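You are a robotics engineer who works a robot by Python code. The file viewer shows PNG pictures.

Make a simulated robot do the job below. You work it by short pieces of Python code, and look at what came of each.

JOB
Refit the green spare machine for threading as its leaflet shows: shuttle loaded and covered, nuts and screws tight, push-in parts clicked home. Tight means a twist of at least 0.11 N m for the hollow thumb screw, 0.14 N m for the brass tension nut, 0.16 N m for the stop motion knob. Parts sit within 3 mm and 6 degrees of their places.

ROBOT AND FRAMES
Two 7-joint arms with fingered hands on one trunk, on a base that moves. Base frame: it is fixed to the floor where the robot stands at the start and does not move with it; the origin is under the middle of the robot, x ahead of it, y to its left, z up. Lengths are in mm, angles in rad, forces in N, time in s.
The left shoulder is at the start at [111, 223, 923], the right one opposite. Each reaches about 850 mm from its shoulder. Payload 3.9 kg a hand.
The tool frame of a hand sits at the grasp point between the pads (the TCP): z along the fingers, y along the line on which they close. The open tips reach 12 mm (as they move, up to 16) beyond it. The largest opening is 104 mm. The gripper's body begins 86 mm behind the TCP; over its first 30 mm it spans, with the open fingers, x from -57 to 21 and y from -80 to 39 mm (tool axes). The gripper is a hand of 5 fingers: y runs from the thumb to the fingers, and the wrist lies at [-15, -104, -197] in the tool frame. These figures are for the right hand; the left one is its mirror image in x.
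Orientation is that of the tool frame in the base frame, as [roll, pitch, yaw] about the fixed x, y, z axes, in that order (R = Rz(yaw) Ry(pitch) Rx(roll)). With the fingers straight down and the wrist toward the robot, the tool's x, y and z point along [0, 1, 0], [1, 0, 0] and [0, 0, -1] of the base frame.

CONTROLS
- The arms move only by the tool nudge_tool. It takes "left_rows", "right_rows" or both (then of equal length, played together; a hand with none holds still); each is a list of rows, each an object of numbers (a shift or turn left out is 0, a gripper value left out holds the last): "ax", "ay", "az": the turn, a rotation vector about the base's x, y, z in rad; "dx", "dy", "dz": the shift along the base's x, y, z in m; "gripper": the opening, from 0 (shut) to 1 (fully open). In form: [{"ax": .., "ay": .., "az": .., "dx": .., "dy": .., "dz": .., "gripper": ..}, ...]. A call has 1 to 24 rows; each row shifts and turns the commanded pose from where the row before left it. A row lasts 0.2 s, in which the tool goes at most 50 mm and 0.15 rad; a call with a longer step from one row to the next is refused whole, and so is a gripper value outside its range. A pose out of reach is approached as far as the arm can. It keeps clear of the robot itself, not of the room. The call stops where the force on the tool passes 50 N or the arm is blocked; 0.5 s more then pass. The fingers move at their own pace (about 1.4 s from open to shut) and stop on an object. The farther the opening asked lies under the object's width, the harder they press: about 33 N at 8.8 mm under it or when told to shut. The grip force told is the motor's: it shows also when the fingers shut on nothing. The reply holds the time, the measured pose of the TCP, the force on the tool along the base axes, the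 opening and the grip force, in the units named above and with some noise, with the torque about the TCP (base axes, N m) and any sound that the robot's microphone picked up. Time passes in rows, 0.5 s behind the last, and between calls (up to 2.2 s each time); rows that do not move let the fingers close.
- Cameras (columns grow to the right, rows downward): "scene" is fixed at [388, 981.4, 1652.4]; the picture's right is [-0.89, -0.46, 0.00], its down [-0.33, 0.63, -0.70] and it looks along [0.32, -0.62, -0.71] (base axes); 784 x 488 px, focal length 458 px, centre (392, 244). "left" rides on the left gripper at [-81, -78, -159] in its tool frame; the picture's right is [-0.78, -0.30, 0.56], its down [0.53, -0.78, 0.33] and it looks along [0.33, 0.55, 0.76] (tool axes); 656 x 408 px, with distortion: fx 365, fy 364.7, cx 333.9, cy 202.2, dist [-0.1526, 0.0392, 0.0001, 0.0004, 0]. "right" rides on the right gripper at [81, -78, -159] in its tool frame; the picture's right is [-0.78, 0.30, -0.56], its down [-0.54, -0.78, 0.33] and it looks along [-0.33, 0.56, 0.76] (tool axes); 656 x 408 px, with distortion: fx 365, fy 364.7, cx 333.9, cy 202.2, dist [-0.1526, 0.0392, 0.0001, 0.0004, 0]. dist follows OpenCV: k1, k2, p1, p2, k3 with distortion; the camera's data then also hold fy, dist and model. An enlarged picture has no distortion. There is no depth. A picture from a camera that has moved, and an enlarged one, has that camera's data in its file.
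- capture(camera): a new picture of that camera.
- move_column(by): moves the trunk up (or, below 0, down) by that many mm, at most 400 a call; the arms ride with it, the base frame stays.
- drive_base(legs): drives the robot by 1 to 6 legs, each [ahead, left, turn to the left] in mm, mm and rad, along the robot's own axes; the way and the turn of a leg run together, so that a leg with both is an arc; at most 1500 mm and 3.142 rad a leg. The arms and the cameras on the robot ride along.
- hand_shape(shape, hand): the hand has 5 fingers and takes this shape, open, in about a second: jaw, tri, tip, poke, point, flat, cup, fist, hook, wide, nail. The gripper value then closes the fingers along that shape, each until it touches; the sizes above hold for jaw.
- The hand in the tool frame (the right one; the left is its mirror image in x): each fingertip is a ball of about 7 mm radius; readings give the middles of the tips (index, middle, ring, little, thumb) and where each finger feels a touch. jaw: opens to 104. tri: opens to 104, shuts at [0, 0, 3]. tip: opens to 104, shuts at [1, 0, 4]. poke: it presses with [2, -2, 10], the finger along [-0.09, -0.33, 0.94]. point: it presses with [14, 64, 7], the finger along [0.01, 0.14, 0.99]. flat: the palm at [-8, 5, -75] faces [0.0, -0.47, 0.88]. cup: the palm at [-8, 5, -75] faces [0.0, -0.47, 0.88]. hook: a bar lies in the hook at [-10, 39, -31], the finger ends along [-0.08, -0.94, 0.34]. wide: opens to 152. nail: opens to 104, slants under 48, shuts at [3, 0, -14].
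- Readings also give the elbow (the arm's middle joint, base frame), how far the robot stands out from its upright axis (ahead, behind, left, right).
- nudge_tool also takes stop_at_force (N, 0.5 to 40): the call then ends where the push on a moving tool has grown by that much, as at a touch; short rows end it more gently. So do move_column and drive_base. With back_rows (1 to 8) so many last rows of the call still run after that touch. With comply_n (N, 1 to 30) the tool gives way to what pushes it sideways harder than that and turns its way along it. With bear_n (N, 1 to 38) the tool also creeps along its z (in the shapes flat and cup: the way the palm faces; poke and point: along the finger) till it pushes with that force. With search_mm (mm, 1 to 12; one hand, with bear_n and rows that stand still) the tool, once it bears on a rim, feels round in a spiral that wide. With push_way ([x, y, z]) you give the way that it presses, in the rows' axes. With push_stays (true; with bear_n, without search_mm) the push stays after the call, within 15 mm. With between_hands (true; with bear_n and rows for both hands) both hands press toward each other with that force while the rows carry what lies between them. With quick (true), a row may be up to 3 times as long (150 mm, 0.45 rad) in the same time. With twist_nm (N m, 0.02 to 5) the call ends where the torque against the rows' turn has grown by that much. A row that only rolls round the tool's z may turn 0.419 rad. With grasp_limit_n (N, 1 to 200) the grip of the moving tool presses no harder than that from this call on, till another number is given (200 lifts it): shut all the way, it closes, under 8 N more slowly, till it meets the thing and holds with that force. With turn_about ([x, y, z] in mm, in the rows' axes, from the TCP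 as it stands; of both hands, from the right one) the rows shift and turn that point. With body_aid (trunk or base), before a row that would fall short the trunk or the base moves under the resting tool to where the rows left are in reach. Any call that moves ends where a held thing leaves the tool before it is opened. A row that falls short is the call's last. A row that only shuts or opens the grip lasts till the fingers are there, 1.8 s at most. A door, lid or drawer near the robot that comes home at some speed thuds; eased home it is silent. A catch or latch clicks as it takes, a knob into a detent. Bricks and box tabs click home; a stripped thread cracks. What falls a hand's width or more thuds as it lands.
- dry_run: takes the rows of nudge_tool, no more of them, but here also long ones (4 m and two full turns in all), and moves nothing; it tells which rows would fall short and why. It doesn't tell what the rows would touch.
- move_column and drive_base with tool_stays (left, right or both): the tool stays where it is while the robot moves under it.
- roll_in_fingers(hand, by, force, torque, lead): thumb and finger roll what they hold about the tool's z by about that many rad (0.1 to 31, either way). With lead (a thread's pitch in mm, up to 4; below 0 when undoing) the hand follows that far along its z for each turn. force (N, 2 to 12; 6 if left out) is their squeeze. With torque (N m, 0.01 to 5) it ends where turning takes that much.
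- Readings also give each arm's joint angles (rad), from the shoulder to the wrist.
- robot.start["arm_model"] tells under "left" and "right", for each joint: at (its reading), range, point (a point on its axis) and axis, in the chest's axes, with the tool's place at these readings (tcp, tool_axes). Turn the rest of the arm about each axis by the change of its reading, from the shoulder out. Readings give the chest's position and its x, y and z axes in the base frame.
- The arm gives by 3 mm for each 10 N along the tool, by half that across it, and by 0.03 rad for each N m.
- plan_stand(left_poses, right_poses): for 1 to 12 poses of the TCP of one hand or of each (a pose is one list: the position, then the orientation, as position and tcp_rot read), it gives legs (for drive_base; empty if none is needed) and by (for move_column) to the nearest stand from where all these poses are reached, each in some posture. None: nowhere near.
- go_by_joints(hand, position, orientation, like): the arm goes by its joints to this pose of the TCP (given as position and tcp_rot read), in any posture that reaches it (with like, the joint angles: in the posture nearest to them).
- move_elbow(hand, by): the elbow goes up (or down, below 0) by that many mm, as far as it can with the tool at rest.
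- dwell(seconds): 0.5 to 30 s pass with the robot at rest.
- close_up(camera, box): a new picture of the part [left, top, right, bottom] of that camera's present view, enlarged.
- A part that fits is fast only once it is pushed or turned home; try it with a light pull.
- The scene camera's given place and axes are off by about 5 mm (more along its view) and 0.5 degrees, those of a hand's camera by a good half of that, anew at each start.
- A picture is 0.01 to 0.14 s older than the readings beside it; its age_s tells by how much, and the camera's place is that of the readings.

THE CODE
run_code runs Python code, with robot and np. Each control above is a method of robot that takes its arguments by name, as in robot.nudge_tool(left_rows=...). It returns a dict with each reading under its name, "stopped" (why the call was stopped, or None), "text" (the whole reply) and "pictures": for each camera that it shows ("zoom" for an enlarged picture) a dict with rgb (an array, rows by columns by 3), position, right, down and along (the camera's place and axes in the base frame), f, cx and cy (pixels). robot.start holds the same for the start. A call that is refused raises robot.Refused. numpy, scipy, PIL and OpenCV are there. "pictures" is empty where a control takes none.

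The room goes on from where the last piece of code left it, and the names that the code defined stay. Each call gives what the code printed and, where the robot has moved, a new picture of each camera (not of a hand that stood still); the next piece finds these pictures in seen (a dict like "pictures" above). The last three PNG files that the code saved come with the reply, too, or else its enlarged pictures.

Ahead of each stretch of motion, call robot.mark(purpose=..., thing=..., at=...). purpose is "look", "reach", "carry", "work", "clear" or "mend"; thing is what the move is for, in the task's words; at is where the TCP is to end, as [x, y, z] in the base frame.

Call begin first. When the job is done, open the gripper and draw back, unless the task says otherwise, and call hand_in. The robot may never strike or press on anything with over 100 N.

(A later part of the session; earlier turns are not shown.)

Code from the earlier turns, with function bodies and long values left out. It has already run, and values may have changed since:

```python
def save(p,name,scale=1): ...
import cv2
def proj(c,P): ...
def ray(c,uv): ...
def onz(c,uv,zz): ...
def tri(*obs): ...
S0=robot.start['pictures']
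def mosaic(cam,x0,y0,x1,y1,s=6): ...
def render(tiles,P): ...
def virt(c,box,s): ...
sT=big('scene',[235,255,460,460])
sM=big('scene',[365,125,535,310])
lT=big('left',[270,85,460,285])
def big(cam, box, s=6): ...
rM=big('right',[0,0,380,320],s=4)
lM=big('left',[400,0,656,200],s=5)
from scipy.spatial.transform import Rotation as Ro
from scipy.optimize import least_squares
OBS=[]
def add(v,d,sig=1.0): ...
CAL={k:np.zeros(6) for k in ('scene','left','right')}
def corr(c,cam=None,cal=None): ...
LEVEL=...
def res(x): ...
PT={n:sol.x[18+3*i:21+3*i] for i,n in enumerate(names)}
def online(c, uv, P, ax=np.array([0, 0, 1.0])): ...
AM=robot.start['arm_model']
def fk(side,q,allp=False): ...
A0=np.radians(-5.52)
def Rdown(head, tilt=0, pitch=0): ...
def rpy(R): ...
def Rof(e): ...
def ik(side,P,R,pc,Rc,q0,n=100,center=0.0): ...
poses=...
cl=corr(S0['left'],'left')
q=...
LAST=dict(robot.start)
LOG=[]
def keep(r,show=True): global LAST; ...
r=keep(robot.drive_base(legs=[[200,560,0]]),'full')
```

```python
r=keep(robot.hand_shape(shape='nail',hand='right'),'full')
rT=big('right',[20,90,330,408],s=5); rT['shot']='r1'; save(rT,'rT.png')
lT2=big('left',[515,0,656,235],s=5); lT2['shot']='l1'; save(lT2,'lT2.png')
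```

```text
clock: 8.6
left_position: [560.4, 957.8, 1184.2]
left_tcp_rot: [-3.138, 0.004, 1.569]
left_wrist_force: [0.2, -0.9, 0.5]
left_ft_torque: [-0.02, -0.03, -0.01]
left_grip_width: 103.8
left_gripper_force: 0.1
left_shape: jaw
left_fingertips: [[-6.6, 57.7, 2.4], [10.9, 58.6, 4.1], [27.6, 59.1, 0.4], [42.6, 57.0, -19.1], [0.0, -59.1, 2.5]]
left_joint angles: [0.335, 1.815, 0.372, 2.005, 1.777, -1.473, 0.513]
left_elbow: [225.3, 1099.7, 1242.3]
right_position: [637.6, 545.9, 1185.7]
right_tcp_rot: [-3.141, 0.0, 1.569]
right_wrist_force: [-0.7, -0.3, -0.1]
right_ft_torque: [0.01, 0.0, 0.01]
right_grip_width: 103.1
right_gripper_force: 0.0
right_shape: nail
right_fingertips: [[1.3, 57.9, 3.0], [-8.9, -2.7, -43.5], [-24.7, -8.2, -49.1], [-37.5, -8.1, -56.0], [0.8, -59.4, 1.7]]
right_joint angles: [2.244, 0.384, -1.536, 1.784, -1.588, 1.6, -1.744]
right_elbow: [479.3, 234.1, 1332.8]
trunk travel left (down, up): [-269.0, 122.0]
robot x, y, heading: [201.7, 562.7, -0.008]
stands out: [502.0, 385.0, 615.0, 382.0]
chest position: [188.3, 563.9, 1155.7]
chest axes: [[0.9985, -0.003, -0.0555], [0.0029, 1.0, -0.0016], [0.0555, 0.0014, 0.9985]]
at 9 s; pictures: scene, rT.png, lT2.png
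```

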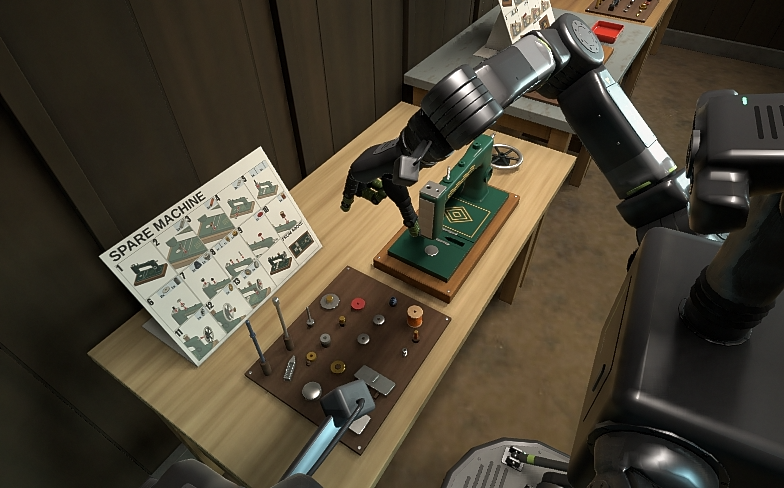

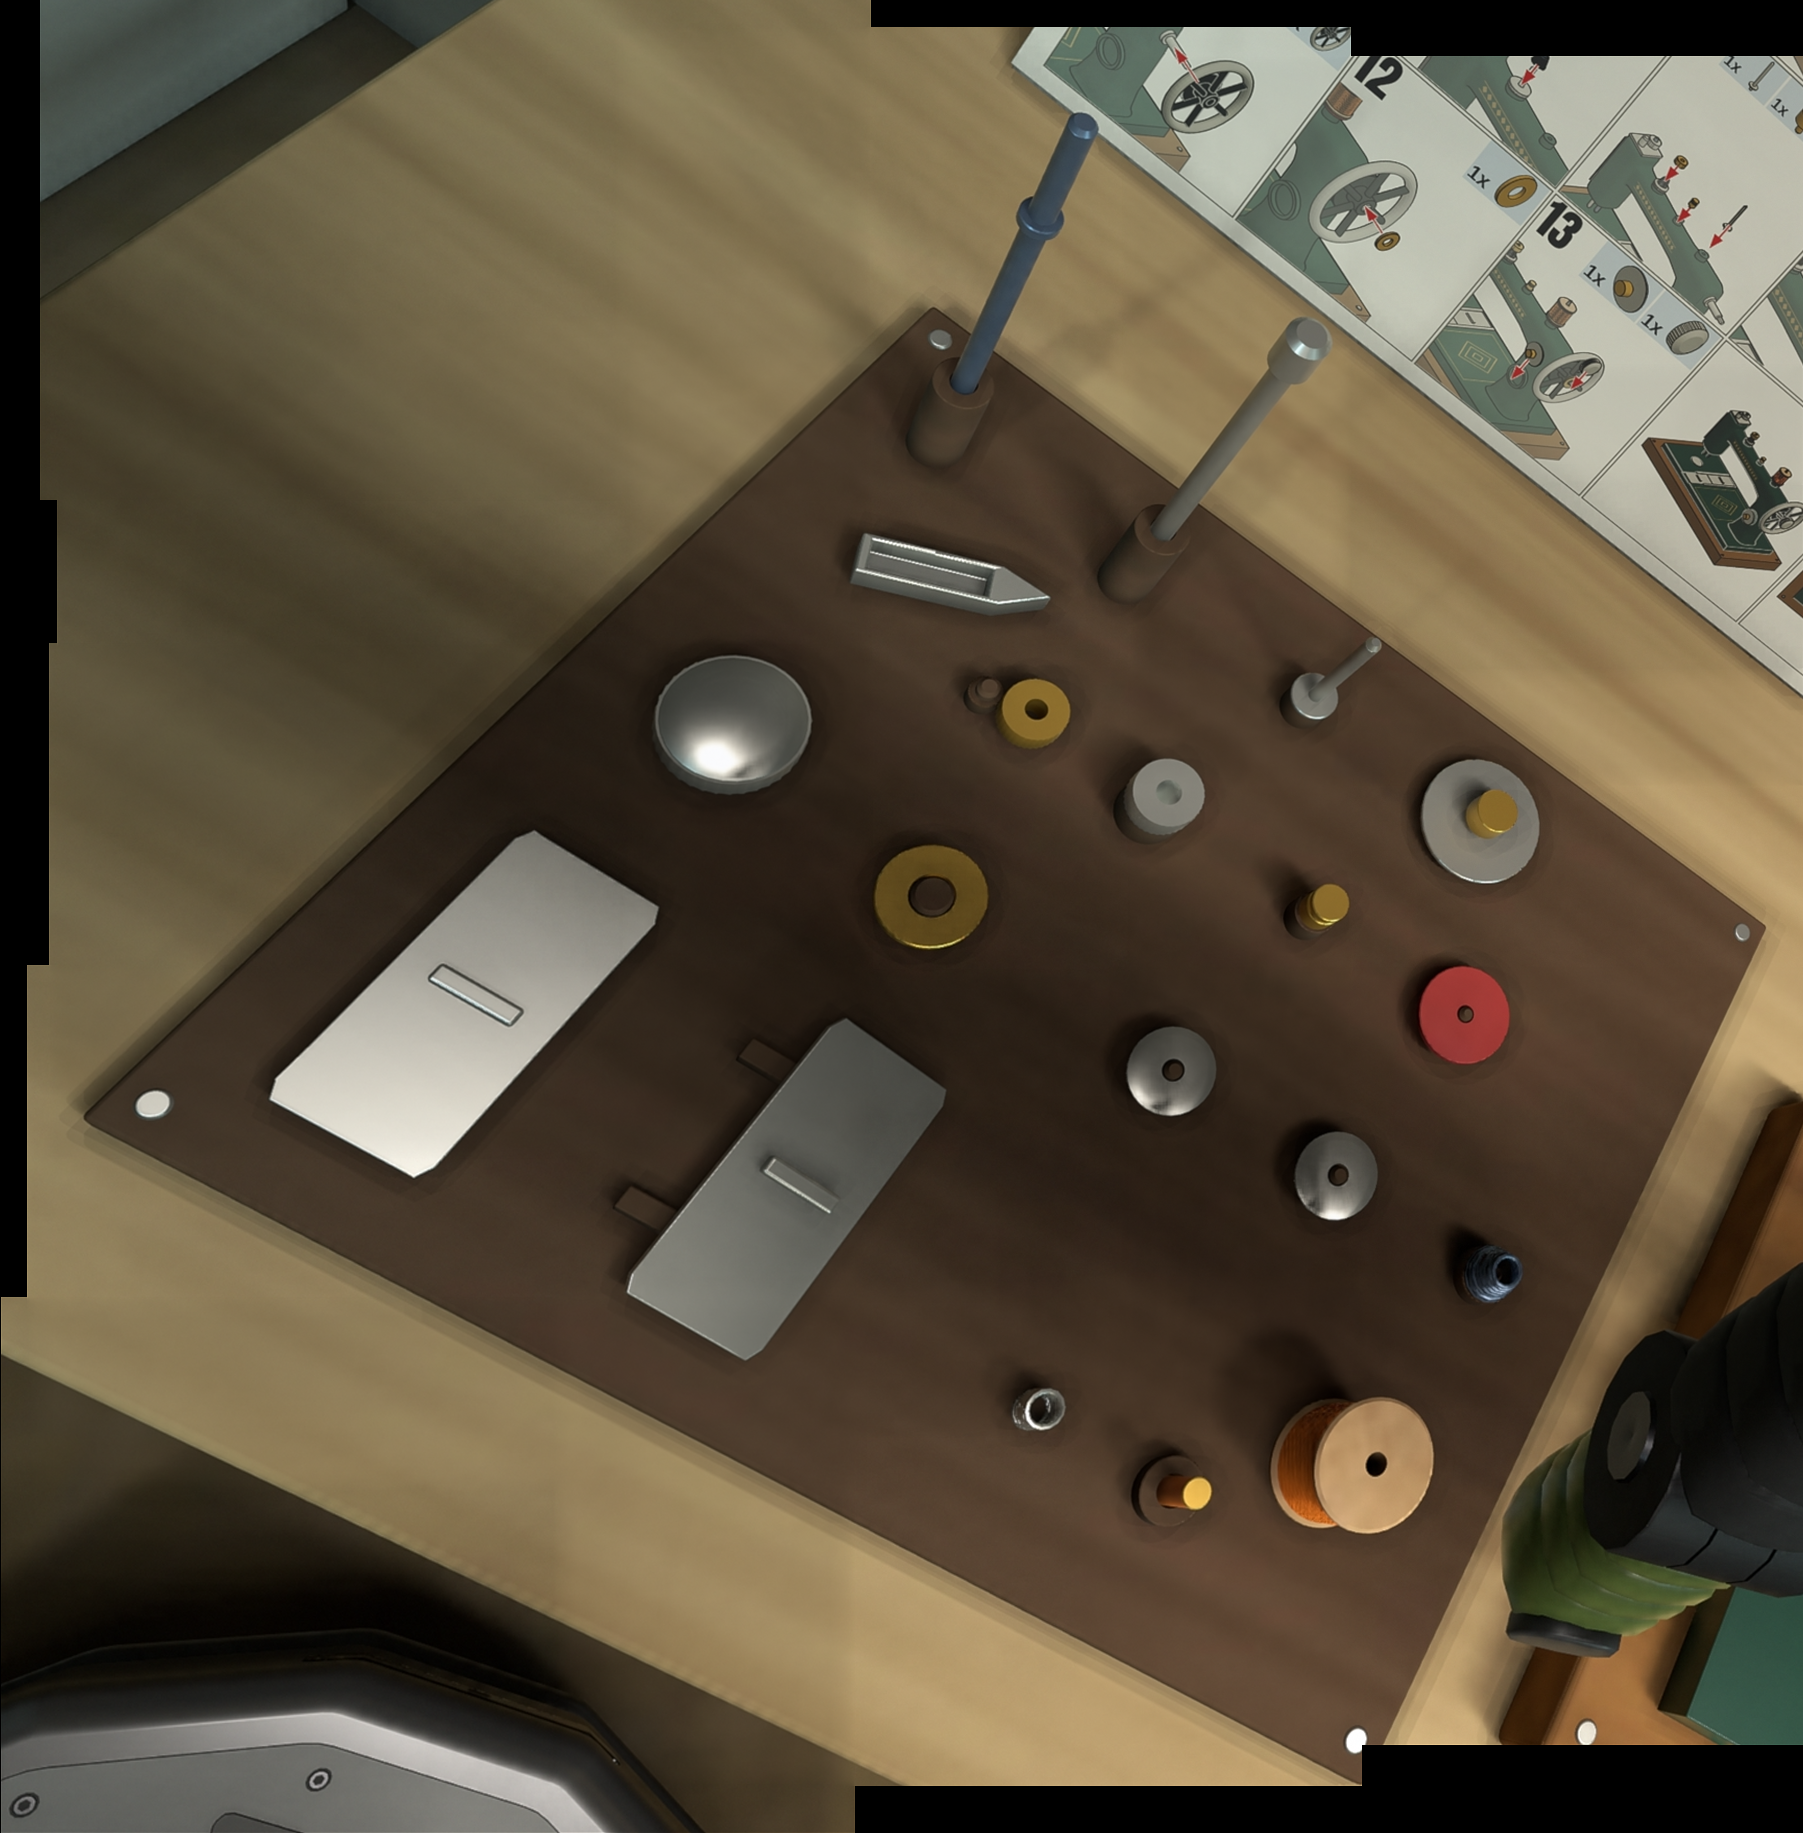

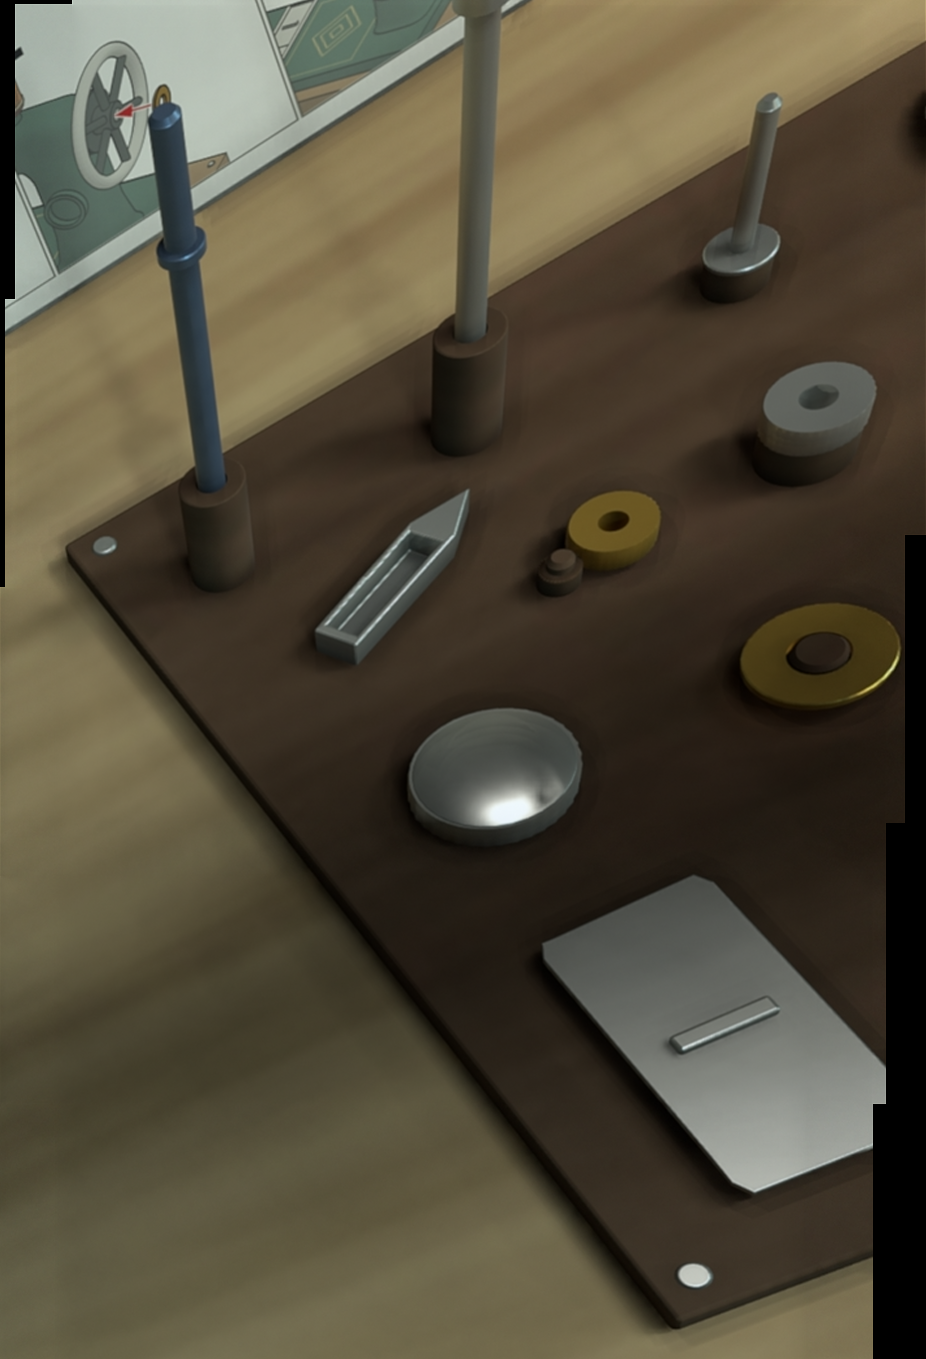

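```python
add(rT,dict(tfl=(153,1104),tbl=(940.5,339),tbr=(1742.5,932),tfr=(1356.5,1740),sfl=(1586.5,1732),cover=(1497,810),felt=(1465.5,1013.5),d1=(1338.5,1175),d2=(1173.5,1070),bee=(1506,1271),spool=(1376.5,1464),bob=(1197,1493),spr=(1044,1408),pin=(1373.5,644),guide=(1330,902),wash=(932.5,895),nut=(1036.5,709),scr=(1168.5,792),bar1=(1313,334),bar2=(1083.5,123),peg=(989,688),shtip=(1050,598),shrf=(864,534),shrn=(856,568),
 p1a=(846,1018),p1b=(946,1090),p1c=(746,1360),p1d=(627,1291),p2a=(534,830),p2b=(658,907),p2c=(414,1177),p2d=(270,1098)))
add(sT,dict(tfl=(745,1156),tbl=(90,705),nut=(458,605),scr=(540.5,497),bar1=(240,262),bar2=(73,398),peg=(438,639),shtip=(356,601),shrf=(293,738),shrn=(327,742),p1a=(714,721),p1b=(774,661),p1c=(963,775),p1d=(909,839),p2a=(550,939),p2b=(617,853),p2c=(812,985),p2d=(749,1072)))
add(lT2,dict(tfl=(694.5,1275),tbl=(104.5,545),nut=(613.5,521),scr=(818.5,396),bar2=(165,110),pin=(770,99),wash=(821,651),peg=(562,557),shtip=(469,490),shrf=(316,632),shrn=(355,643),p2a=(543,943),p2b=(694,876),p2d=(755,1191)))
LEVEL[2]=['tbr','tfr','tfl','tbl']
for v in (sT,sM): v['stand']=None
for v in (lT,lM,rM): v['stand']=0
for v in (rT,lT2): v['stand']=1
SHOT={}; STAND={}
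def cam_of(v,cal,shot,stand):
    c=corr(v,cal=cal[v['cam']])
    if v['cam']!='scene':
        if shot is not None: c=corr(c,cal=shot)
        if stand is not None:
            R=Ro.from_rotvec([0,0,stand[2]]).as_matrix(); o=np.array([200,400,0.])
            c['position']=R@(c['position']-o)+o+np.array([stand[0],stand[1],0])
            for k in('right','down','along'): c[k]=R@c[k]
    return c
def C(v): return cam_of(v,CAL,SHOT.get(v.get('shot')),STAND.get(v.get('stand')))
FIXED=[]
def BA(sp=0.25,sr=0.0006,so=(0.5,0.5,0.0006),show=True):
    global PT
    cnt={}
    for o in OBS: cnt[o[1]]=cnt.get(o[1],0)+1
    obs=[o for o in OBS if cnt[o[1]]>1]
    names=sorted({o[1] for o in obs}); views=list({id(o[0]):o[0] for o in obs}.values())
    shots=sorted({v['shot'] for v in views if v['cam']!='scene'}); stands=sorted({v['stand'] for v in views if v['cam']!='scene'})
    vi={id(v):[i for i,o in enumerate(obs) if o[0] is v] for v in views}
    ni=np.array([names.index(o[1]) for o in obs]); UV=np.array([o[2] for o in obs]); SG=np.array([o[3] for o in obs])
    n1=18; n2=n1+6*len(shots); n3=n2+3*len(stands)
    def un(x): return {k:x[6*i:6*i+6] for i,k in enumerate(CAL)},{k:x[n1+6*i:n1+6*i+6] for i,k in enumerate(shots)},{k:x[n2+3*i:n2+3*i+3] for i,k in enumerate(stands)},x[n3:].reshape(-1,3)
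    def res(x):
        cal,sh,stn,P=un(x); r0=np.zeros((len(obs),2))
        for v in views:
            c=cam_of(v,cal,sh.get(v['shot']),stn.get(v['stand'])); I=vi[id(v)]
            r0[I]=(proj(c,P[ni[I]])-UV[I])/SG[I,None]
        r=[r0.ravel(),cal['scene']/np.array([4,4,7,.007,.007,.007])]
        for k in('left','right'): r.append(cal[k]/np.array([2.5,2.5,3.5,.005,.005,.005]))
        for k in shots: r.append(sh[k]/np.array([sp]*3+[sr]*3))
        for k in stands: r.append(stn[k]/np.array(so))
        for L in LEVEL:
            zs=np.array([P[names.index(n),2] for n in L if n in names]); r.append((zs-zs.mean())/0.15)
        for n,ax,val,sg in FIXED: r.append([(P[names.index(n),ax]-val)/sg])
        return np.concatenate(r)
    x0=np.concatenate([CAL[k] for k in CAL]+[SHOT.get(k,np.zeros(6)) for k in shots]+[STAND.get(k,np.zeros(3)) for k in stands]+[PT[n] if n in PT else tri(*[(C(o[0]),o[2]) for o in obs if o[1]==n])[0] for n in names])
    sol=least_squares(res,x0,x_scale='jac',loss='soft_l1',f_scale=2,max_nfev=30)
    cal,sh,stn,P=un(sol.x); CAL.update(cal); SHOT.update(sh); STAND.update(stn); PT={**PT,**{n:P[i] for i,n in enumerate(names)}}
    e=sol.fun[:2*len(obs)].reshape(-1,2)
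    if show:
        for k in CAL: print(k,CAL[k].round(4))
        for k in shots: print(' shot',k,SHOT[k].round(4))
        for k in stands: print(' stand',k,STAND[k].round(4))
    print('rms',np.sqrt(np.mean(e**2)).round(2),'worst',[(obs[i][0]['shot'],obs[i][1],e[i].round(1).tolist()) for i in np.argsort(-np.linalg.norm(e,axis=1))[:4]])
np.set_printoptions(suppress=True,linewidth=160)
BA()
for n in sorted(PT): print(n,PT[n].round(1),end='; ')
a=robot.close_up(camera='right',box=[250,130,470,400])
a=robot.close_up(camera='scene',box=[320,140,450,245])
```

```text
scene [ 3.435   2.0312  8.2784 -0.0092 -0.0094  0.0027]
left [-1.6377 -3.0072 -3.4677 -0.0034 -0.0061  0.0004]
right [-2.3721  0.2606  1.1603 -0.0006  0.003  -0.0013]
 shot l1 [ 0.1282 -0.0818  0.075   0.0001  0.0001 -0.0002]
 shot left0 [-0.1456  0.0554 -0.0915 -0.0002 -0.0002  0.0002]
 shot r1 [-0.0254 -0.0895 -0.1785  0.0002 -0.0004  0.0001]
 shot right0 [ 0.0039  0.0922  0.1854 -0.0002  0.0004 -0.0001]
 stand 0 [-0.0991 -0.0124 -0.0001]
 stand 1 [0.1422 0.0381 0.0001]
rms 0.51 worst [('left0', 'hfr', [-2.5, -0.3]), ('left0', 'hfl', [-1.1, -2.2]), ('scene0', 'hbl', [0.1, -2.4]), ('scene0', 'hfl', [1.6, 0.4])]
b1 [662.8 101.1 987.1]; b2 [655.3  21.3 994.9]; bar1 [837.1 611.9 943.1]; bar2 [842.5 682.  954.9]; bbl [765.5 292.1 808.9]; bee [691.5 405.1 789.1]; bfl [597.3 307.5 809. ]; bfr [562.8 -59.9 808.9]; bob [601.9 468.6 798.7]; cover [825.4 470.8 786.8]; d1 [697.1 464.5 778.3]; d2 [702.8 524.3 778.3]; df [616.8  94.1 808.9]; dl [665.1 126.1 809. ]; dr [658.2  53.6 809. ]; felt [761.  448.5 778.1]; gbl [738.3 140.3 808.9]; gbr [727.5  26.2 808.9]; gfl [595.9 153.6 809. ]; gfr [585.   39.6 809. ]; guide [766.4 508.4 791.6]; hbig [ 687.3  240.4 1002.1]; hbl [ 699.3  261.5 1001.9]; hbr [ 695.7  217.7 1001.9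]; hfl [ 655.6  264.7 1001.9]; hfr [ 651.9  222.  1002. ]; hsm [ 664.3  242.6 1002.1]; hub [ 648.  -262.3  786. ]; npl [667.8 242.2 809.8]; nut [779.3 612.9 778.4]; p1a [675.7 609.6 778.5]; p1b [671.9 576.2 769.3]; p1c [592.6 583.7 769.2]; p1d [595.8 617.2 780.2]; p2a [684.1 699.5 776.8]; p2b [680.5 664.6 776.3]; p2c [601.5 672.2 773.2]; p2d [604.6 706.9 776.9]; peg [777.7 627.6 779. ]; pfl [604.1 192.9 805.7]; pfr [602.8 178.9 805.6]; pin [829.9 542.5 833.7]; ptip [661.4 180.3 805.7]; sbl [782.4 309.9 791.3]; scr [772.2 568.1 791. ]; sfl [584.8 328.6 791.3]; sfr [546.6 -77.6 791.3]; shrf [800.7 681.1 777.3]; shrn [789.6 677.  778.4]; shtip [813.5 627.8 776.9]; spool [624.8 427.4 807.6]; spr [607.5 512.8 785.2]; stud [ 669.2  170.9 1017.8]; tbl [876.3 699.9 767.2]; tbr [844.3 359.1 767.3]; tfl [595.1 726.5 767.2]; tfr [563.  385.8 767.3]; wash [715.6 608.4 778.8];
at 9 s; pictures: 106_zoom.png, 107_zoom.png
```

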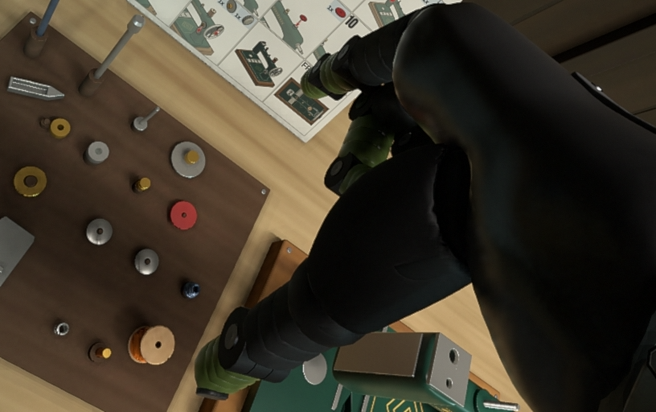

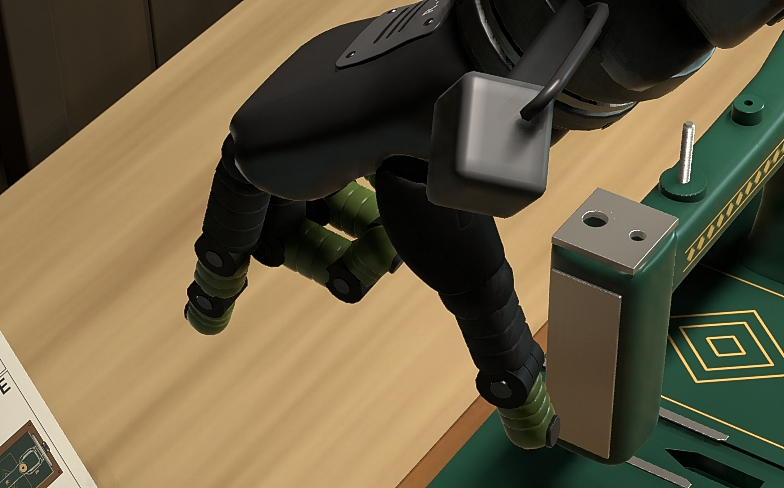

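```python
def pose(side='right'): return np.array(LAST[side+'_position'],float),Rof(LAST[side+'_tcp_rot'])
zc=corr(a['pictures']['zoom'],'scene'); P,R=pose()
def onplane(c,uv,P0,n):
    d=ray(c,uv); return c['position']+d*((P0-c['position'])@n)/(d@n)
for n,uv,x in [('iPIP',(215,261),13),('iDIP',(205,303),10),('itip',(210,318),1.3),('iMCP',(238,135),12),('mPIP',(262,247),-3),('mDIP',(344,286),-3),('tIP',(502,388),10),('ttip',(527,428),1),('tMCP',(475,290),2),('tCMC',(420,190),5),('back',(330,35),-10),('cam',(490,140),81)]:
    print(n,(R.T@(onplane(zc,uv,P+R[:,0]*x,R[:,0])-P)).round())
sh_ax=np.array([813.5,627.8,0])-np.array([795.15,679.05,0]); print(np.degrees(np.arctan2(sh_ax[1],sh_ax[0])),np.linalg.norm(sh_ax))
cr=C(rT)
for uv in [(864,534),(856,568),(1001,568),(998,603),(1050,598),(872,538),(994,569),(990,598),(866,569)]: print(uv,onz(cr,uv,777.5).round(1))
```

```text
iPIP [ 13.  45. -32.]
iDIP [10. 53. -9.]
itip [ 1. 58.  6.]
iMCP [ 12.  33. -83.]
mPIP [ -3.  38. -28.]
mDIP [ -3.   9. -24.]
tIP [ 10. -53. -18.]
ttip [  1. -57.   5.]
tMCP [  2. -39. -45.]
tCMC [  5. -23. -79.]
back [ -10.   14. -111.]
cam [  81.  -82. -167.]
-70.30015524540723 54.43606341388033
(864, 534) [800.7 681.1 777.5]
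(856, 568) [790.2 677.1 777.5]
(1001, 568) [813.7 644.5 777.5]
(998, 603) [803.2 639.4 777.5]
(1050, 598) [813.4 627.8 777.5]
(872, 538) [800.9 678.7 777.5]
(994, 569) [812.2 646.  777.5]
(990, 598) [803.3 642.1 777.5]
(866, 569) [791.5 674.8 777.5]
at 9 s; pictures: none, as the robot has not moved
```

```python
from scipy.spatial.transform import Slerp
from scipy.ndimage import gaussian_filter1d
def mkrows(wps,grip=None,v=42,w=0.135,side='right',n=None,round_mm=18,start=None,ease=True):
    # wps: list of (P,R or None); smooth path from the present pose; grip: end value or list of (fraction,value)
    P0,R0=start or pose(side); Ps=[P0]; Rs=[R0]
    for P,R in wps: Ps.append(np.array(P,float)); Rs.append(Rs[-1] if R is None else R)
    cost=[max(np.linalg.norm(Ps[i+1]-Ps[i])/v,np.linalg.norm(Ro.from_matrix(Rs[i+1]@Rs[i].T).as_rotvec())/w,1e-3) for i in range(len(wps))]
    s=np.r_[0,np.cumsum(cost)]; T=s[-1]; u=np.linspace(0,T,801)
    Pu=np.stack([np.interp(u,s,[p[k] for p in Ps]) for k in range(3)],1)
    if len(wps)>1 and round_mm:
        sg=round_mm/v/T*800; m=800
        ext=np.concatenate([2*Pu[0]-Pu[m:0:-1],Pu,2*Pu[-1]-Pu[-2::-1][:m]]); Pu=gaussian_filter1d(ext,sg,axis=0)[m:m+801]
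    N=n or max(1,int(np.ceil(T+(1.6 if ease and T>0.6 else 0))))
    wt=np.ones(N)
    if ease and N>=3: wt[0]=wt[-1]=0.4
    if ease and N>=6: wt[1]=wt[-2]=0.8
    f=np.r_[0,np.cumsum(wt)/wt.sum()]; t=np.clip(f*T,0,T)
    Pk=np.stack([np.interp(t,u,Pu[:,k]) for k in range(3)],1); Rk=Slerp(s,Ro.from_matrix(np.array(Rs)))(t)
    rows=[]
    for i in range(N):
        d=(Pk[i+1]-Pk[i])/1000; a=(Rk[i+1]*Rk[i].inv()).as_rotvec()
        row=dict(dx=float(d[0]),dy=float(d[1]),dz=float(d[2]),ax=float(a[0]),ay=float(a[1]),az=float(a[2]))
        if grip is not None:
            if np.isscalar(grip): row['gripper']=float(grip)
            else:
                g=[gv for gf,gv in grip if f[i]>=gf-1e-9]
                if g: row['gripper']=float(g[-1])
        rows.append(row)
    return rows
def play(rows,side='right',show=True,**kw):
    k=int(np.ceil(len(rows)/24)); m=int(np.ceil(len(rows)/k))
    for i in range(0,len(rows),m):
        r=keep(robot.nudge_tool(**{side+'_rows':rows[i:i+m]},**kw),show)
        if r['stopped']: break
    return r
def go(wps,grip=None,side='right',v=42,w=0.135,n=None,round_mm=18,hold=0,**kw):
    rows=mkrows(wps,grip,v,w,side,n,round_mm)+[{}]*hold
    r=play(rows,side,**kw)
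    P,R=pose(side); Rt=[x[1] for x in wps if x[1] is not None]
    print('  err',(P-np.array(wps[-1][0])).round(1),Ro.from_matrix(R@Rt[-1].T).as_rotvec().round(3) if Rt else '','q',LAST[side+'_joint angles'],'elb',LAST[side+'_elbow'])
    return r
def dry(wps,side='right',start=None):
    rows=mkrows(wps,side=side,start=start)
    if len(rows)>24: rows=mkrows(wps,side=side,n=24,start=start)
    print(robot.dry_run(**{side+'_rows':rows})['text'])
def chest(): return np.array(LAST['chest position']),np.array(LAST['chest axes']).T
def G(wmm): return float(np.clip(wmm/104,0,1))
SA=np.array([np.cos(np.radians(-70.3)),np.sin(np.radians(-70.3)),0]); SREAR=np.array([795.4,679.1,777.5])
Rsh=Rdown(19.7,50); Psh=SREAR+SA*7
pc,Rc=chest(); pc2=pc+[70,40,0]
for n,(p,R) in {'pre':(Psh-SA*55+[0,0,55],Rsh),'pick':(Psh,Rsh),'mid':([680,480,900],Rdown(50,50)),'pre2':([600,200,860],Rdown(84.5,50)),'place':([612,185,812],Rdown(84.5,50))}.items():
    q,e1,e2,el=ik('right',p,R,pc2,Rc,[1.2,0.0,-1.3,1.2,0.3,-1.4,0.5] if n=='pre' else q,center=0.1)
    if n=='pre': qpre=q
    print(n,q.round(2),round(e1,1),round(e2,2),el.round())
```

```text
pre [ 1.   -0.38 -1.37  0.9  -0.18 -1.7   0.56] 39.9 0.06 [539. 519. 983.]
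pick [ 0.81 -0.33 -1.18  0.94 -0.46 -1.56  0.48] 0.0 0.0 [509. 504. 938.]
mid [ 0.4   0.43 -0.85  2.41 -0.22 -1.6  -0.26] 0.0 0.0 [411. 255. 873.]
pre2 [ 1.07  1.88 -1.75  2.11  0.08  0.35 -0.09] 0.0 0.0 [ 223.   62. 1195.]
place [ 0.44  1.75 -1.32  1.95  0.62  0.45 -0.61] 0.0 0.0 [ 285.   54. 1193.]
at 9 s; pictures: none, as the robot has not moved
```

```python
a=robot.close_up(camera='left',box=[480,220,656,340]); zl=corr(a['pictures']['zoom'],'left')
cl1=corr(robot.capture(camera='left')['pictures']['left'],'left'); cl0=corr(S0['left'],'left')
print(onz(cl1,(543,303),761).round(),onz(cl1,(578,302),0).round(),onz(cl1,(560,310),0).round(),onz(cl0,(405,320),0).round(),onz(cl0,(402,303),0).round())
for dx,dy in [(50,90),(60,70),(40,110)]:
  pc2=pc+[dx,dy,0]; q=[1.2,0.0,-1.3,1.2,0.3,-1.4,0.5]
  for n,(p,R) in {'pre':(Psh-SA*35+[0,0,50],Rsh),'pick':(Psh,Rsh),'mid':([680,480,900],Rdown(40,50)),'mid2':([620,300,900],Rdown(65,50)),'pre2':([600,200,860],Rdown(84.5,50)),'place':([612,185,812],Rdown(84.5,50))}.items():
    q,e1,e2,el=ik('right',p,R,pc2,Rc,q,center=0.05)
    print(dx,dy,n,q.round(2),round(e1,1),round(e2,2),el.round())
```

```text
[554. 887. 761.] [601. 806.   0.] [604. 867.   0.] [610. 810.   0.] [675. 794.   0.]
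50 90 pre [ 1.   -0.22 -1.36  1.12 -0.16 -1.7   0.52] 0.0 0.0 [534. 520. 972.]
50 90 pick [ 0.84 -0.18 -1.22  1.08 -0.36 -1.56  0.47] 0.0 0.0 [507. 505. 933.]
50 90 mid [ 0.57  0.6  -0.94  2.37 -0.14 -1.67 -0.  ] 0.0 0.0 [424. 257. 917.]
50 90 mid2 [ 0.39  1.83 -1.02  2.41 -0.46 -0.38  0.81] 0.0 0.0 [ 263.  108. 1220.]
50 90 pre2 [ 1.31  1.86 -1.88  1.92 -0.18  0.51  0.18] 0.0 0.0 [ 201.  110. 1172.]
50 90 place [ 0.79  1.71 -1.57  1.76  0.28  0.56 -0.26] 0.0 0.0 [ 257.  102. 1174.]
60 70 pre [ 0.99 -0.28 -1.37  1.07 -0.17 -1.71  0.54] 0.0 0.0 [539. 518. 975.]
60 70 pick [ 0.84 -0.23 -1.23  1.04 -0.37 -1.58  0.49] 0.0 0.0 [513. 502. 936.]
60 70 mid [ 0.53  0.51 -0.94  2.37 -0.22 -1.72 -0.06] 0.0 0.0 [432. 264. 898.]
60 70 mid2 [ 0.29  1.82 -0.94  2.47 -0.44 -0.47  0.78] 0.0 0.0 [ 282.   88. 1220.]
60 70 pre2 [ 1.38  1.9  -1.94  2.   -0.25  0.46  0.23] 0.0 0.0 [ 199.   93. 1168.]
60 70 place [ 0.87  1.74 -1.66  1.84  0.31  0.5  -0.32] 0.0 0.0 [ 259.   83. 1176.]
40 110 pre [ 1.   -0.16 -1.35  1.16 -0.15 -1.69  0.51] 0.0 0.0 [529. 522. 971.]
40 110 pick [ 0.84 -0.13 -1.2   1.12 -0.35 -1.54  0.45] 0.0 0.0 [501. 508. 932.]
40 110 mid [ 0.61  0.69 -0.94  2.36 -0.07 -1.61  0.04] 0.0 0.0 [413. 252. 937.]
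40 110 mid2 [ 0.5   1.83 -1.1   2.34 -0.46 -0.29  0.82] 0.0 0.0 [ 245.  128. 1217.]
40 110 pre2 [ 1.22  1.83 -1.8   1.83 -0.11  0.57  0.14] 0.0 0.0 [ 204.  128. 1175.]
40 110 place [ 0.72  1.69 -1.48  1.67  0.25  0.61 -0.21] 0.0 0.0 [ 255.  122. 1170.]
at 9 s; pictures: 108_zoom.png
```

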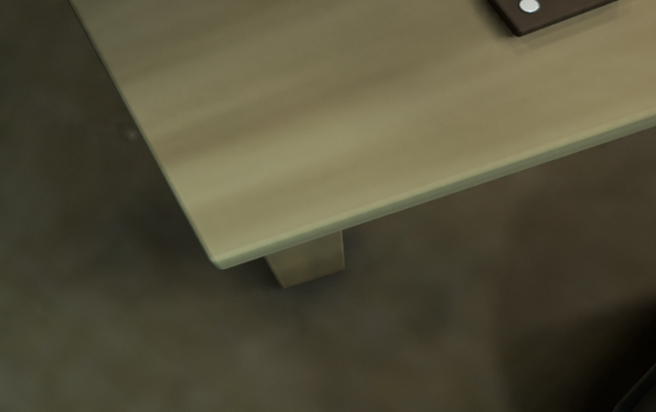

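```python
robot.mark(purpose='reach',thing='shuttle',at=[float(x) for x in Psh.round()])
r=keep(robot.hand_shape(shape='tip',hand='right')); print(r['right_fingertips'])
r=keep(robot.drive_base(legs=[[40,100,0]])); print(r['robot x, y, heading'],r['chest position'])
Ppre=Psh-SA*35+np.array([-25,-9,95])
pc,Rc=chest()
q,e1,e2,el=ik('right',Ppre,Rsh,pc,Rc,[1.3,0.0,-1.5,1.2,0.2,-1.6,0.7],center=0.0); print(q.round(2),e1,el)
try:
    r=keep(robot.go_by_joints(hand='right',position=[float(x) for x in Ppre],orientation=[float(x) for x in rpy(Rsh)],like=[float(x) for x in q]),'full')
except robot.Refused as e: print('refused',e)
```

```text
t 9.5 P [637.7, 546.0, 1185.7] rot [-3.141, 0.0, 1.569] F [-0.2, 0.2, -0.2] T [-0.01, -0.02, -0.02] w 103.9 g 0.0 | stop: None | []
[[0.8, 57.6, 1.6], [-9.4, -3.7, -47.0], [-24.4, -7.4, -55.4], [-36.0, -7.6, -61.2], [0.0, -60.3, 1.4]]
t 11.4 P [677.0, 645.7, 1186.3] rot [-3.141, 0.0, 1.569] F [-0.3, 0.2, -1.0] T [0.01, -0.03, -0.01] w 103.9 g 0.0 | stop: None | []
[242.5, 664.4, -0.003] [228.3, 664.4, 1155.3]
[ 1.24 -0.11 -1.58  1.35  0.2  -1.84  0.69] 0.0021393032837143974 [ 565.9401675   496.13699497 1032.65808667]
clock: 17.1
left_position: [601.0, 1056.9, 1186.1]
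left_tcp_rot: [-3.138, 0.002, 1.569]
left_wrist_force: [0.5, 0.4, 0.1]
left_ft_torque: [0.02, -0.01, -0.02]
left_grip_width: 103.8
left_gripper_force: 0.1
left_shape: jaw
left_fingertips: [[-6.6, 57.7, 2.4], [10.9, 58.6, 4.1], [27.6, 59.1, 0.4], [42.6, 57.0, -19.1], [0.0, -59.1, 2.5]]
left_joint angles: [0.333, 1.82, 0.374, 2.005, 1.78, -1.471, 0.515]
left_elbow: [265.0, 1200.3, 1239.8]
right_position: [761.4, 696.5, 873.3]
right_tcp_rot: [3.14, 0.871, 1.915]
right_wrist_force: [-0.4, 0.3, 0.0]
right_ft_torque: [0.03, 0.02, 0.02]
right_grip_width: 104.0
right_gripper_force: 0.0
right_shape: tip
right_fingertips: [[0.8, 57.6, 1.6], [-9.4, -3.7, -47.0], [-24.4, -7.4, -55.4], [-36.0, -7.6, -61.2], [0.0, -60.3, 1.4]]
right_joint angles: [1.211, -0.106, -1.534, 1.367, 0.147, -1.855, 0.658]
right_elbow: [563.1, 492.9, 1022.0]
trunk travel left (down, up): [-269.0, 122.0]
robot x, y, heading: [242.5, 664.2, -0.003]
stands out: [585.0, 385.0, 616.0, 280.0]
chest position: [228.5, 665.1, 1153.6]
chest axes: [[0.9984, -0.003, -0.0561], [0.0029, 1.0, -0.0025], [0.0561, 0.0024, 0.9984]]
at 17 s; pictures: scene, right, left
```

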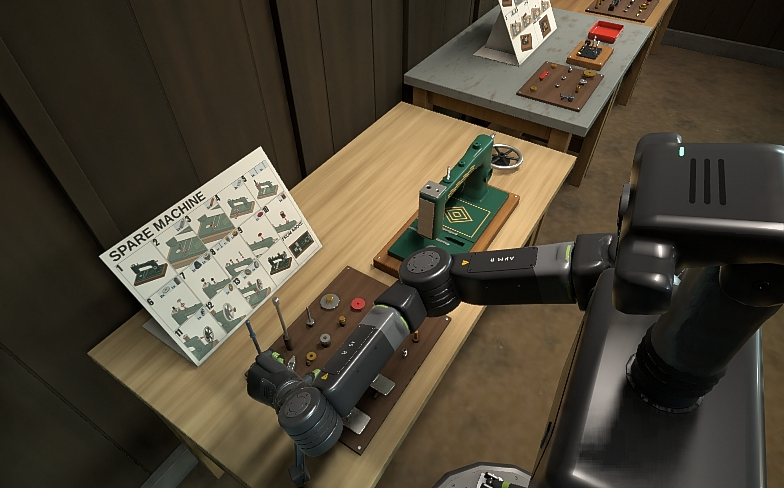

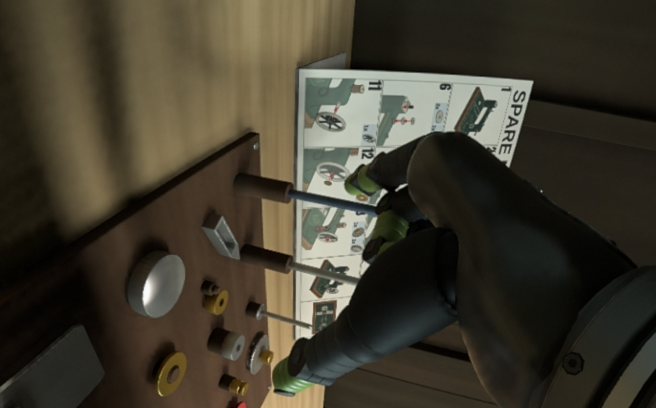

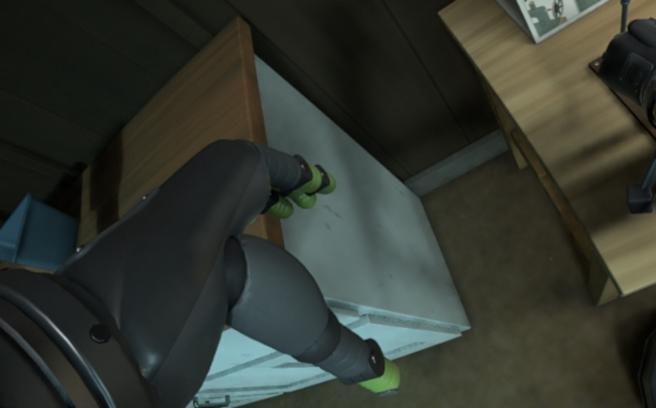

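```python
NS=[1]; ST=[2]
def shot(box,s=5,cam='right',name='v.png'):
    v=big(cam,box,s); NS[0]+=1; v['shot']=cam[0]+str(NS[0]); v['stand']=ST[0] if cam!='scene' else None
    if cam!='scene': v['tool']=pose(cam)
    if name: save(v,name)
    return v
def mark(v,pts,name='m.png',col=(255,0,255)):
    im=v['rgb'].copy(); c=C(v)
    for k,P in pts.items():
        if (P-c['position'])@c['along']<=0: continue
        u=proj(c,P)
        if 0<=u[0]<im.shape[1] and 0<=u[1]<im.shape[0]:
            cv2.drawMarker(im,(int(round(u[0])),int(round(u[1]))),col,cv2.MARKER_CROSS,9,1); cv2.putText(im,k,(int(u[0])+6,int(u[1])-6),0,0.45,col,1); print(k,u.round(1),end='; ')
    save(im,name)
v2=shot([110,120,380,408],s=5,name=None); mark(v2,{k:PT[k] for k in ['tbl','shtip','shrf','shrn','nut','peg','scr','wash','guide','cover','pin','felt','bar1','bar2']})
```

```text
tbl [853.7 146.9]; shtip [763.  722.6]; shrf [673.8 499.8]; shrn [640.1 571.1]; nut [666.9 945.7]; peg [649.4 887.2]; scr [ 752.2 1187.6]; wash [ 390.4 1353.7]; guide [ 778.9 1419.8]; cover [ 917.9 1241. ]; pin [1130.8 1072.6]; felt [ 736.8 1586.4];
at 17 s; pictures: m.png
```

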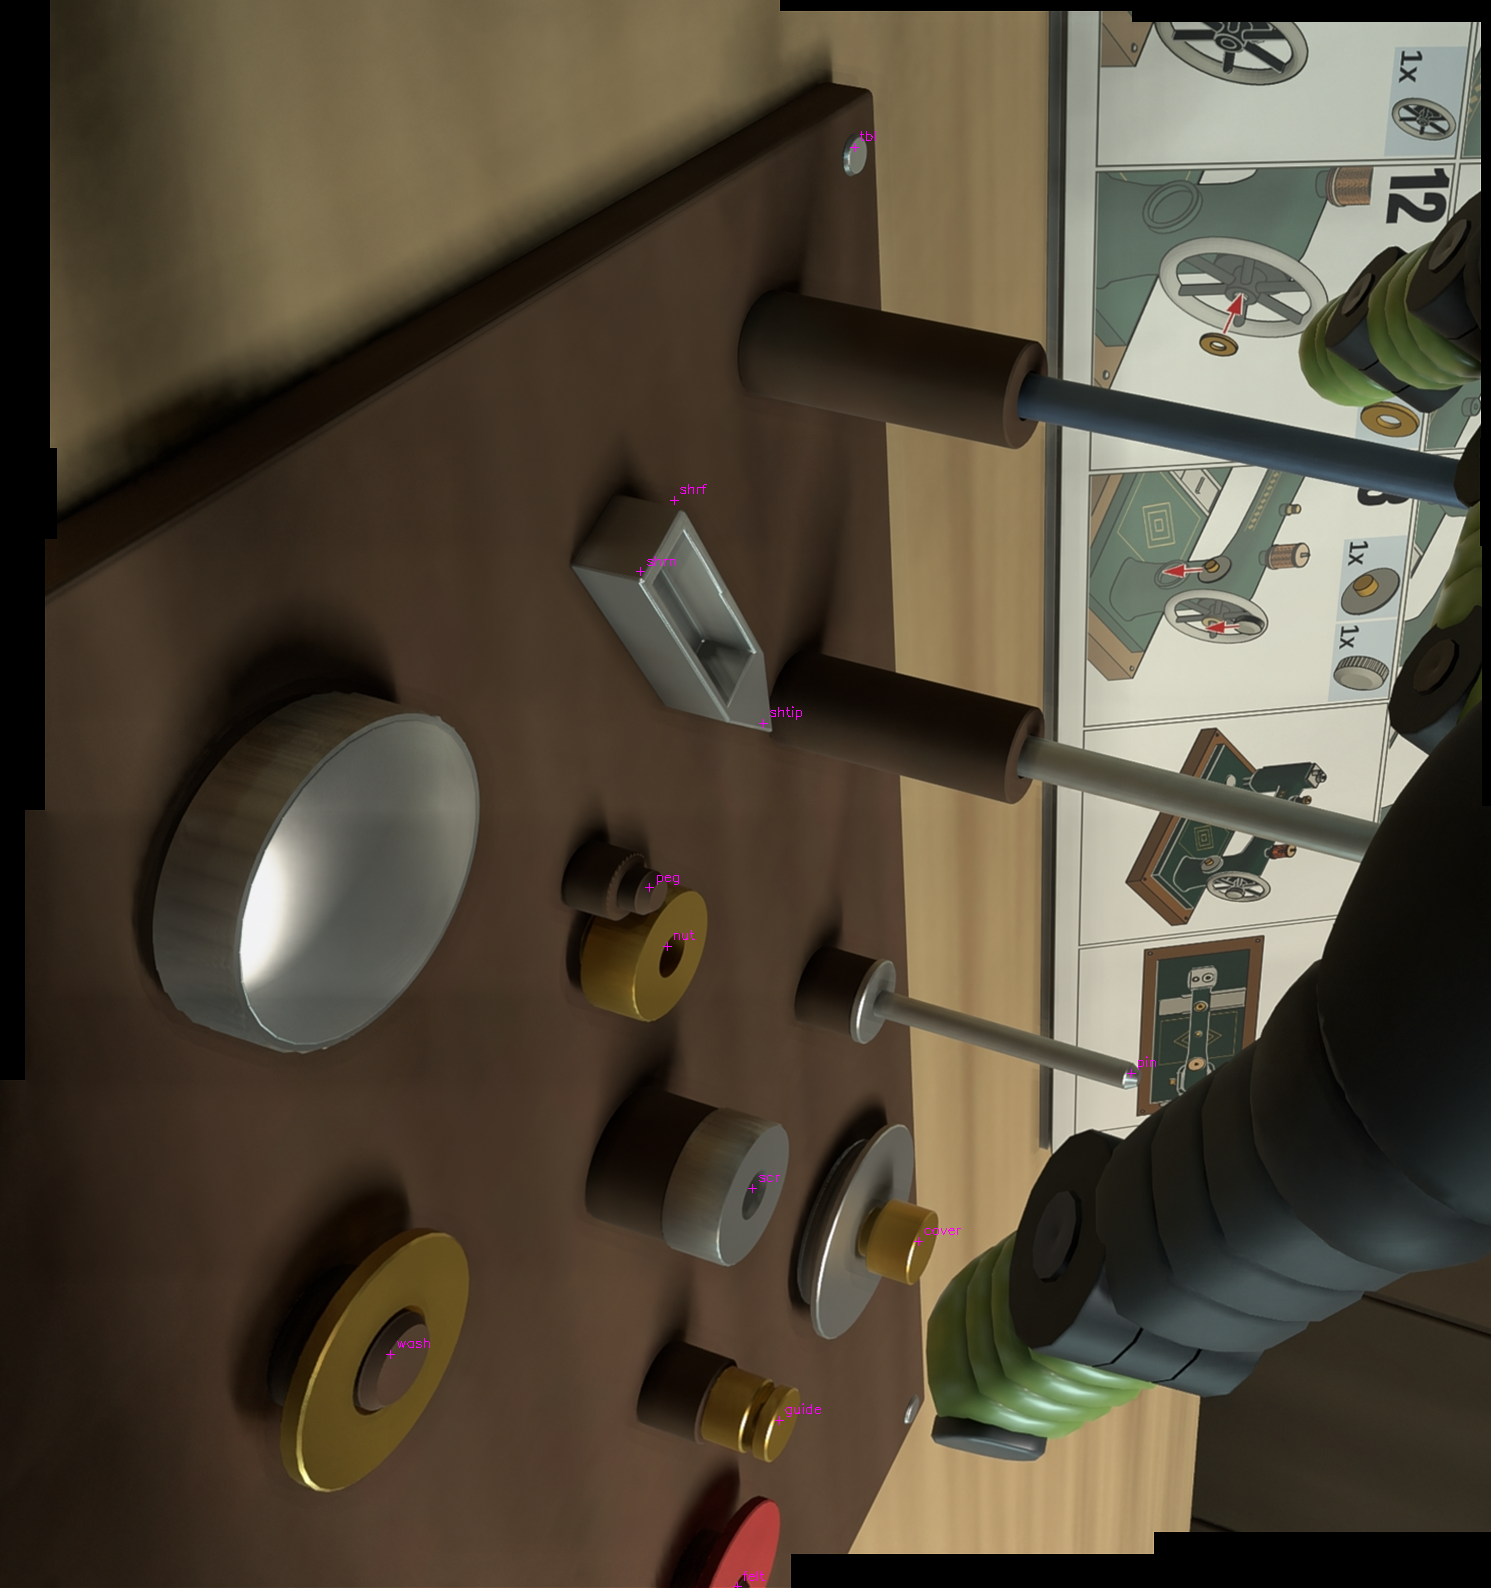

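```python
add(v2,dict(tbl=(856,155),shtip=(772,731),shrf=(682,510),shrn=(641,581),nut=(672,956),peg=(651,892),scr=(755,1195),wash=(398,1366),guide=(781,1424),cover=(921,1247),pin=(1136,1079),tbr=(912,1409)),sig=1.5)
BA()
for n in ['shtip','shrf','shrn','tbl','tfl','bar1','bar2','pfl','pfr','ptip','gfl','hsm']: print(n,PT[n].round(1))
c2=C(v2); zt=PT['shrf'][2]
print('bottom',online(c2,(572,564),PT['shrn']),online(c2,(617,496),PT['shrf']))
for uv in [(682,510),(641,581),(764,654),(728,718),(772,731),(685,529),(755,652),(729,705),(652,587)]: print(uv,onz(c2,uv,zt).round(1))
print('holder2',tri((c2,(1027,394)),(C(rT),(964,382)),(C(sT),(171,638))),'holder1',tri((c2,(1025,755)),(C(rT),(1162,530)),(C(sT),(312,487))))
```

```text
scene [ 3.7092  1.3197  8.2916 -0.0092 -0.0094  0.0026]
left [-1.9404 -3.4313 -4.1672 -0.0035 -0.0062  0.0004]
right [-1.9984 -0.2098  0.6105 -0.0009  0.0031 -0.0015]
 shot l1 [ 0.141  -0.0876  0.059   0.0002  0.0002 -0.0002]
 shot left0 [-0.1618  0.0584 -0.0777 -0.0002 -0.0003  0.0002]
 shot r1 [-0.0176 -0.05   -0.1796  0.0001 -0.0004  0.    ]
 shot r2 [-0.0066 -0.0391  0.0225  0.      0.0001  0.    ]
 shot right0 [ 0.0056  0.0879  0.1567 -0.0002  0.0003 -0.0001]
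 stand 0 [-0.102   0.0923 -0.0001]
 stand 1 [-0.0027 -0.1364  0.0001]
 stand 2 [ 0.1475  0.0774 -0.    ]
rms 0.53 worst [('left0', 'hfr', [-2.5, -0.3]), ('scene0', 'hbl', [0.1, -2.5]), ('left0', 'hfl', [-1.1, -2.2]), ('scene0', 'hfl', [1.6, 0.3])]
shtip [812.8 627.8 779.2]
shrf [800.1 680.9 779.2]
shrn [789.3 676.6 779.2]
tbl [875.8 699.6 768.4]
tfl [594.9 726.1 768.4]
bar1 [836.6 611.8 944.4]
bar2 [842.  681.7 956.1]
pfl [603.9 193.  807. ]
pfr [602.7 179.  806.9]
ptip [661.2 180.5 806.9]
gfl [595.8 153.7 810.2]
hsm [ 664.   242.7 1003.2]
bottom (array([789.3, 676.6, 768.3]), 0.13) (array([800.1, 680.9, 769. ]), 0.1)
(682, 510) [800.3 680.8 779.2]
(641, 581) [789.1 676.7 779.2]
(764, 654) [814.  643.2 779.2]
(728, 718) [802.5 639.8 779.2]
(772, 731) [813.1 627.8 779.2]
(685, 529) [800.2 677.6 779.2]
(755, 652) [811.8 645.5 779.2]
(729, 705) [803.3 641.8 779.2]
(652, 587) [791.  674.1 779.2]
holder2 (array([843.3, 681.6, 812.7]), array([0.1, 0.1, 0.1])) holder1 (array([836.4, 611.8, 812.7]), array([0.2, 0.4, 0.5]))
at 17 s; pictures: none, as the robot has not moved
```

```python
SREAR=np.array([794.7,678.75,777.4]); TIP=np.array([1,0,3.5])
Psh=SREAR+SA*7-Rsh@TIP
robot.mark(purpose='reach',thing='shuttle',at=[float(x) for x in Psh.round()])
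r=go([(Psh-SA*25+[0,0,35],Rsh),(Psh-SA*10+[0,0,10],Rsh)],grip=G(24),v=18)
print(r['right_fingertips'])
def tips(side='right'):
    P,R=pose(side); t=np.array(LAST[side+'_fingertips'],float); return {n:P+R@t[i] for i,n in enumerate(['ix','mi','ri','li','th'])}
v3=shot([235,150,420,340],s=6,name=None); mark(v3,{**{k:PT[k] for k in ['shtip','shrf','shrn','nut','peg']},**tips()})
```

```text
t 19.0 P [791.6, 682.5, 789.3] rot [-3.14, 0.872, 1.916] F [0.2, -0.1, -0.1] T [0.0, -0.02, 0.03] w 25.4 g 0.0 | stop: None | ["right joints allow a turn about the tool's z of: [0.524, -1.571]"]
  err [-1.4 -1.  -1.1] [0.    0.001 0.   ] q [1.119, -0.127, -1.611, 1.117, 0.093, -1.621, 0.721] elb [547.4, 500.1, 995.9]
[[0.9, 15.0, 3.0], [-9.1, -4.5, -48.2], [-24.5, -6.6, -56.0], [-37.1, -8.0, -61.8], [0.1, -16.0, 1.9]]
shtip [537.7 945.3]; shrf [502.8 665.9]; shrn [460.5 780.7]; ix [602.5 600.6]; mi [1033.6  735.3]; th [507.1 916. ];
at 19 s; pictures: scene, right, m.png
```

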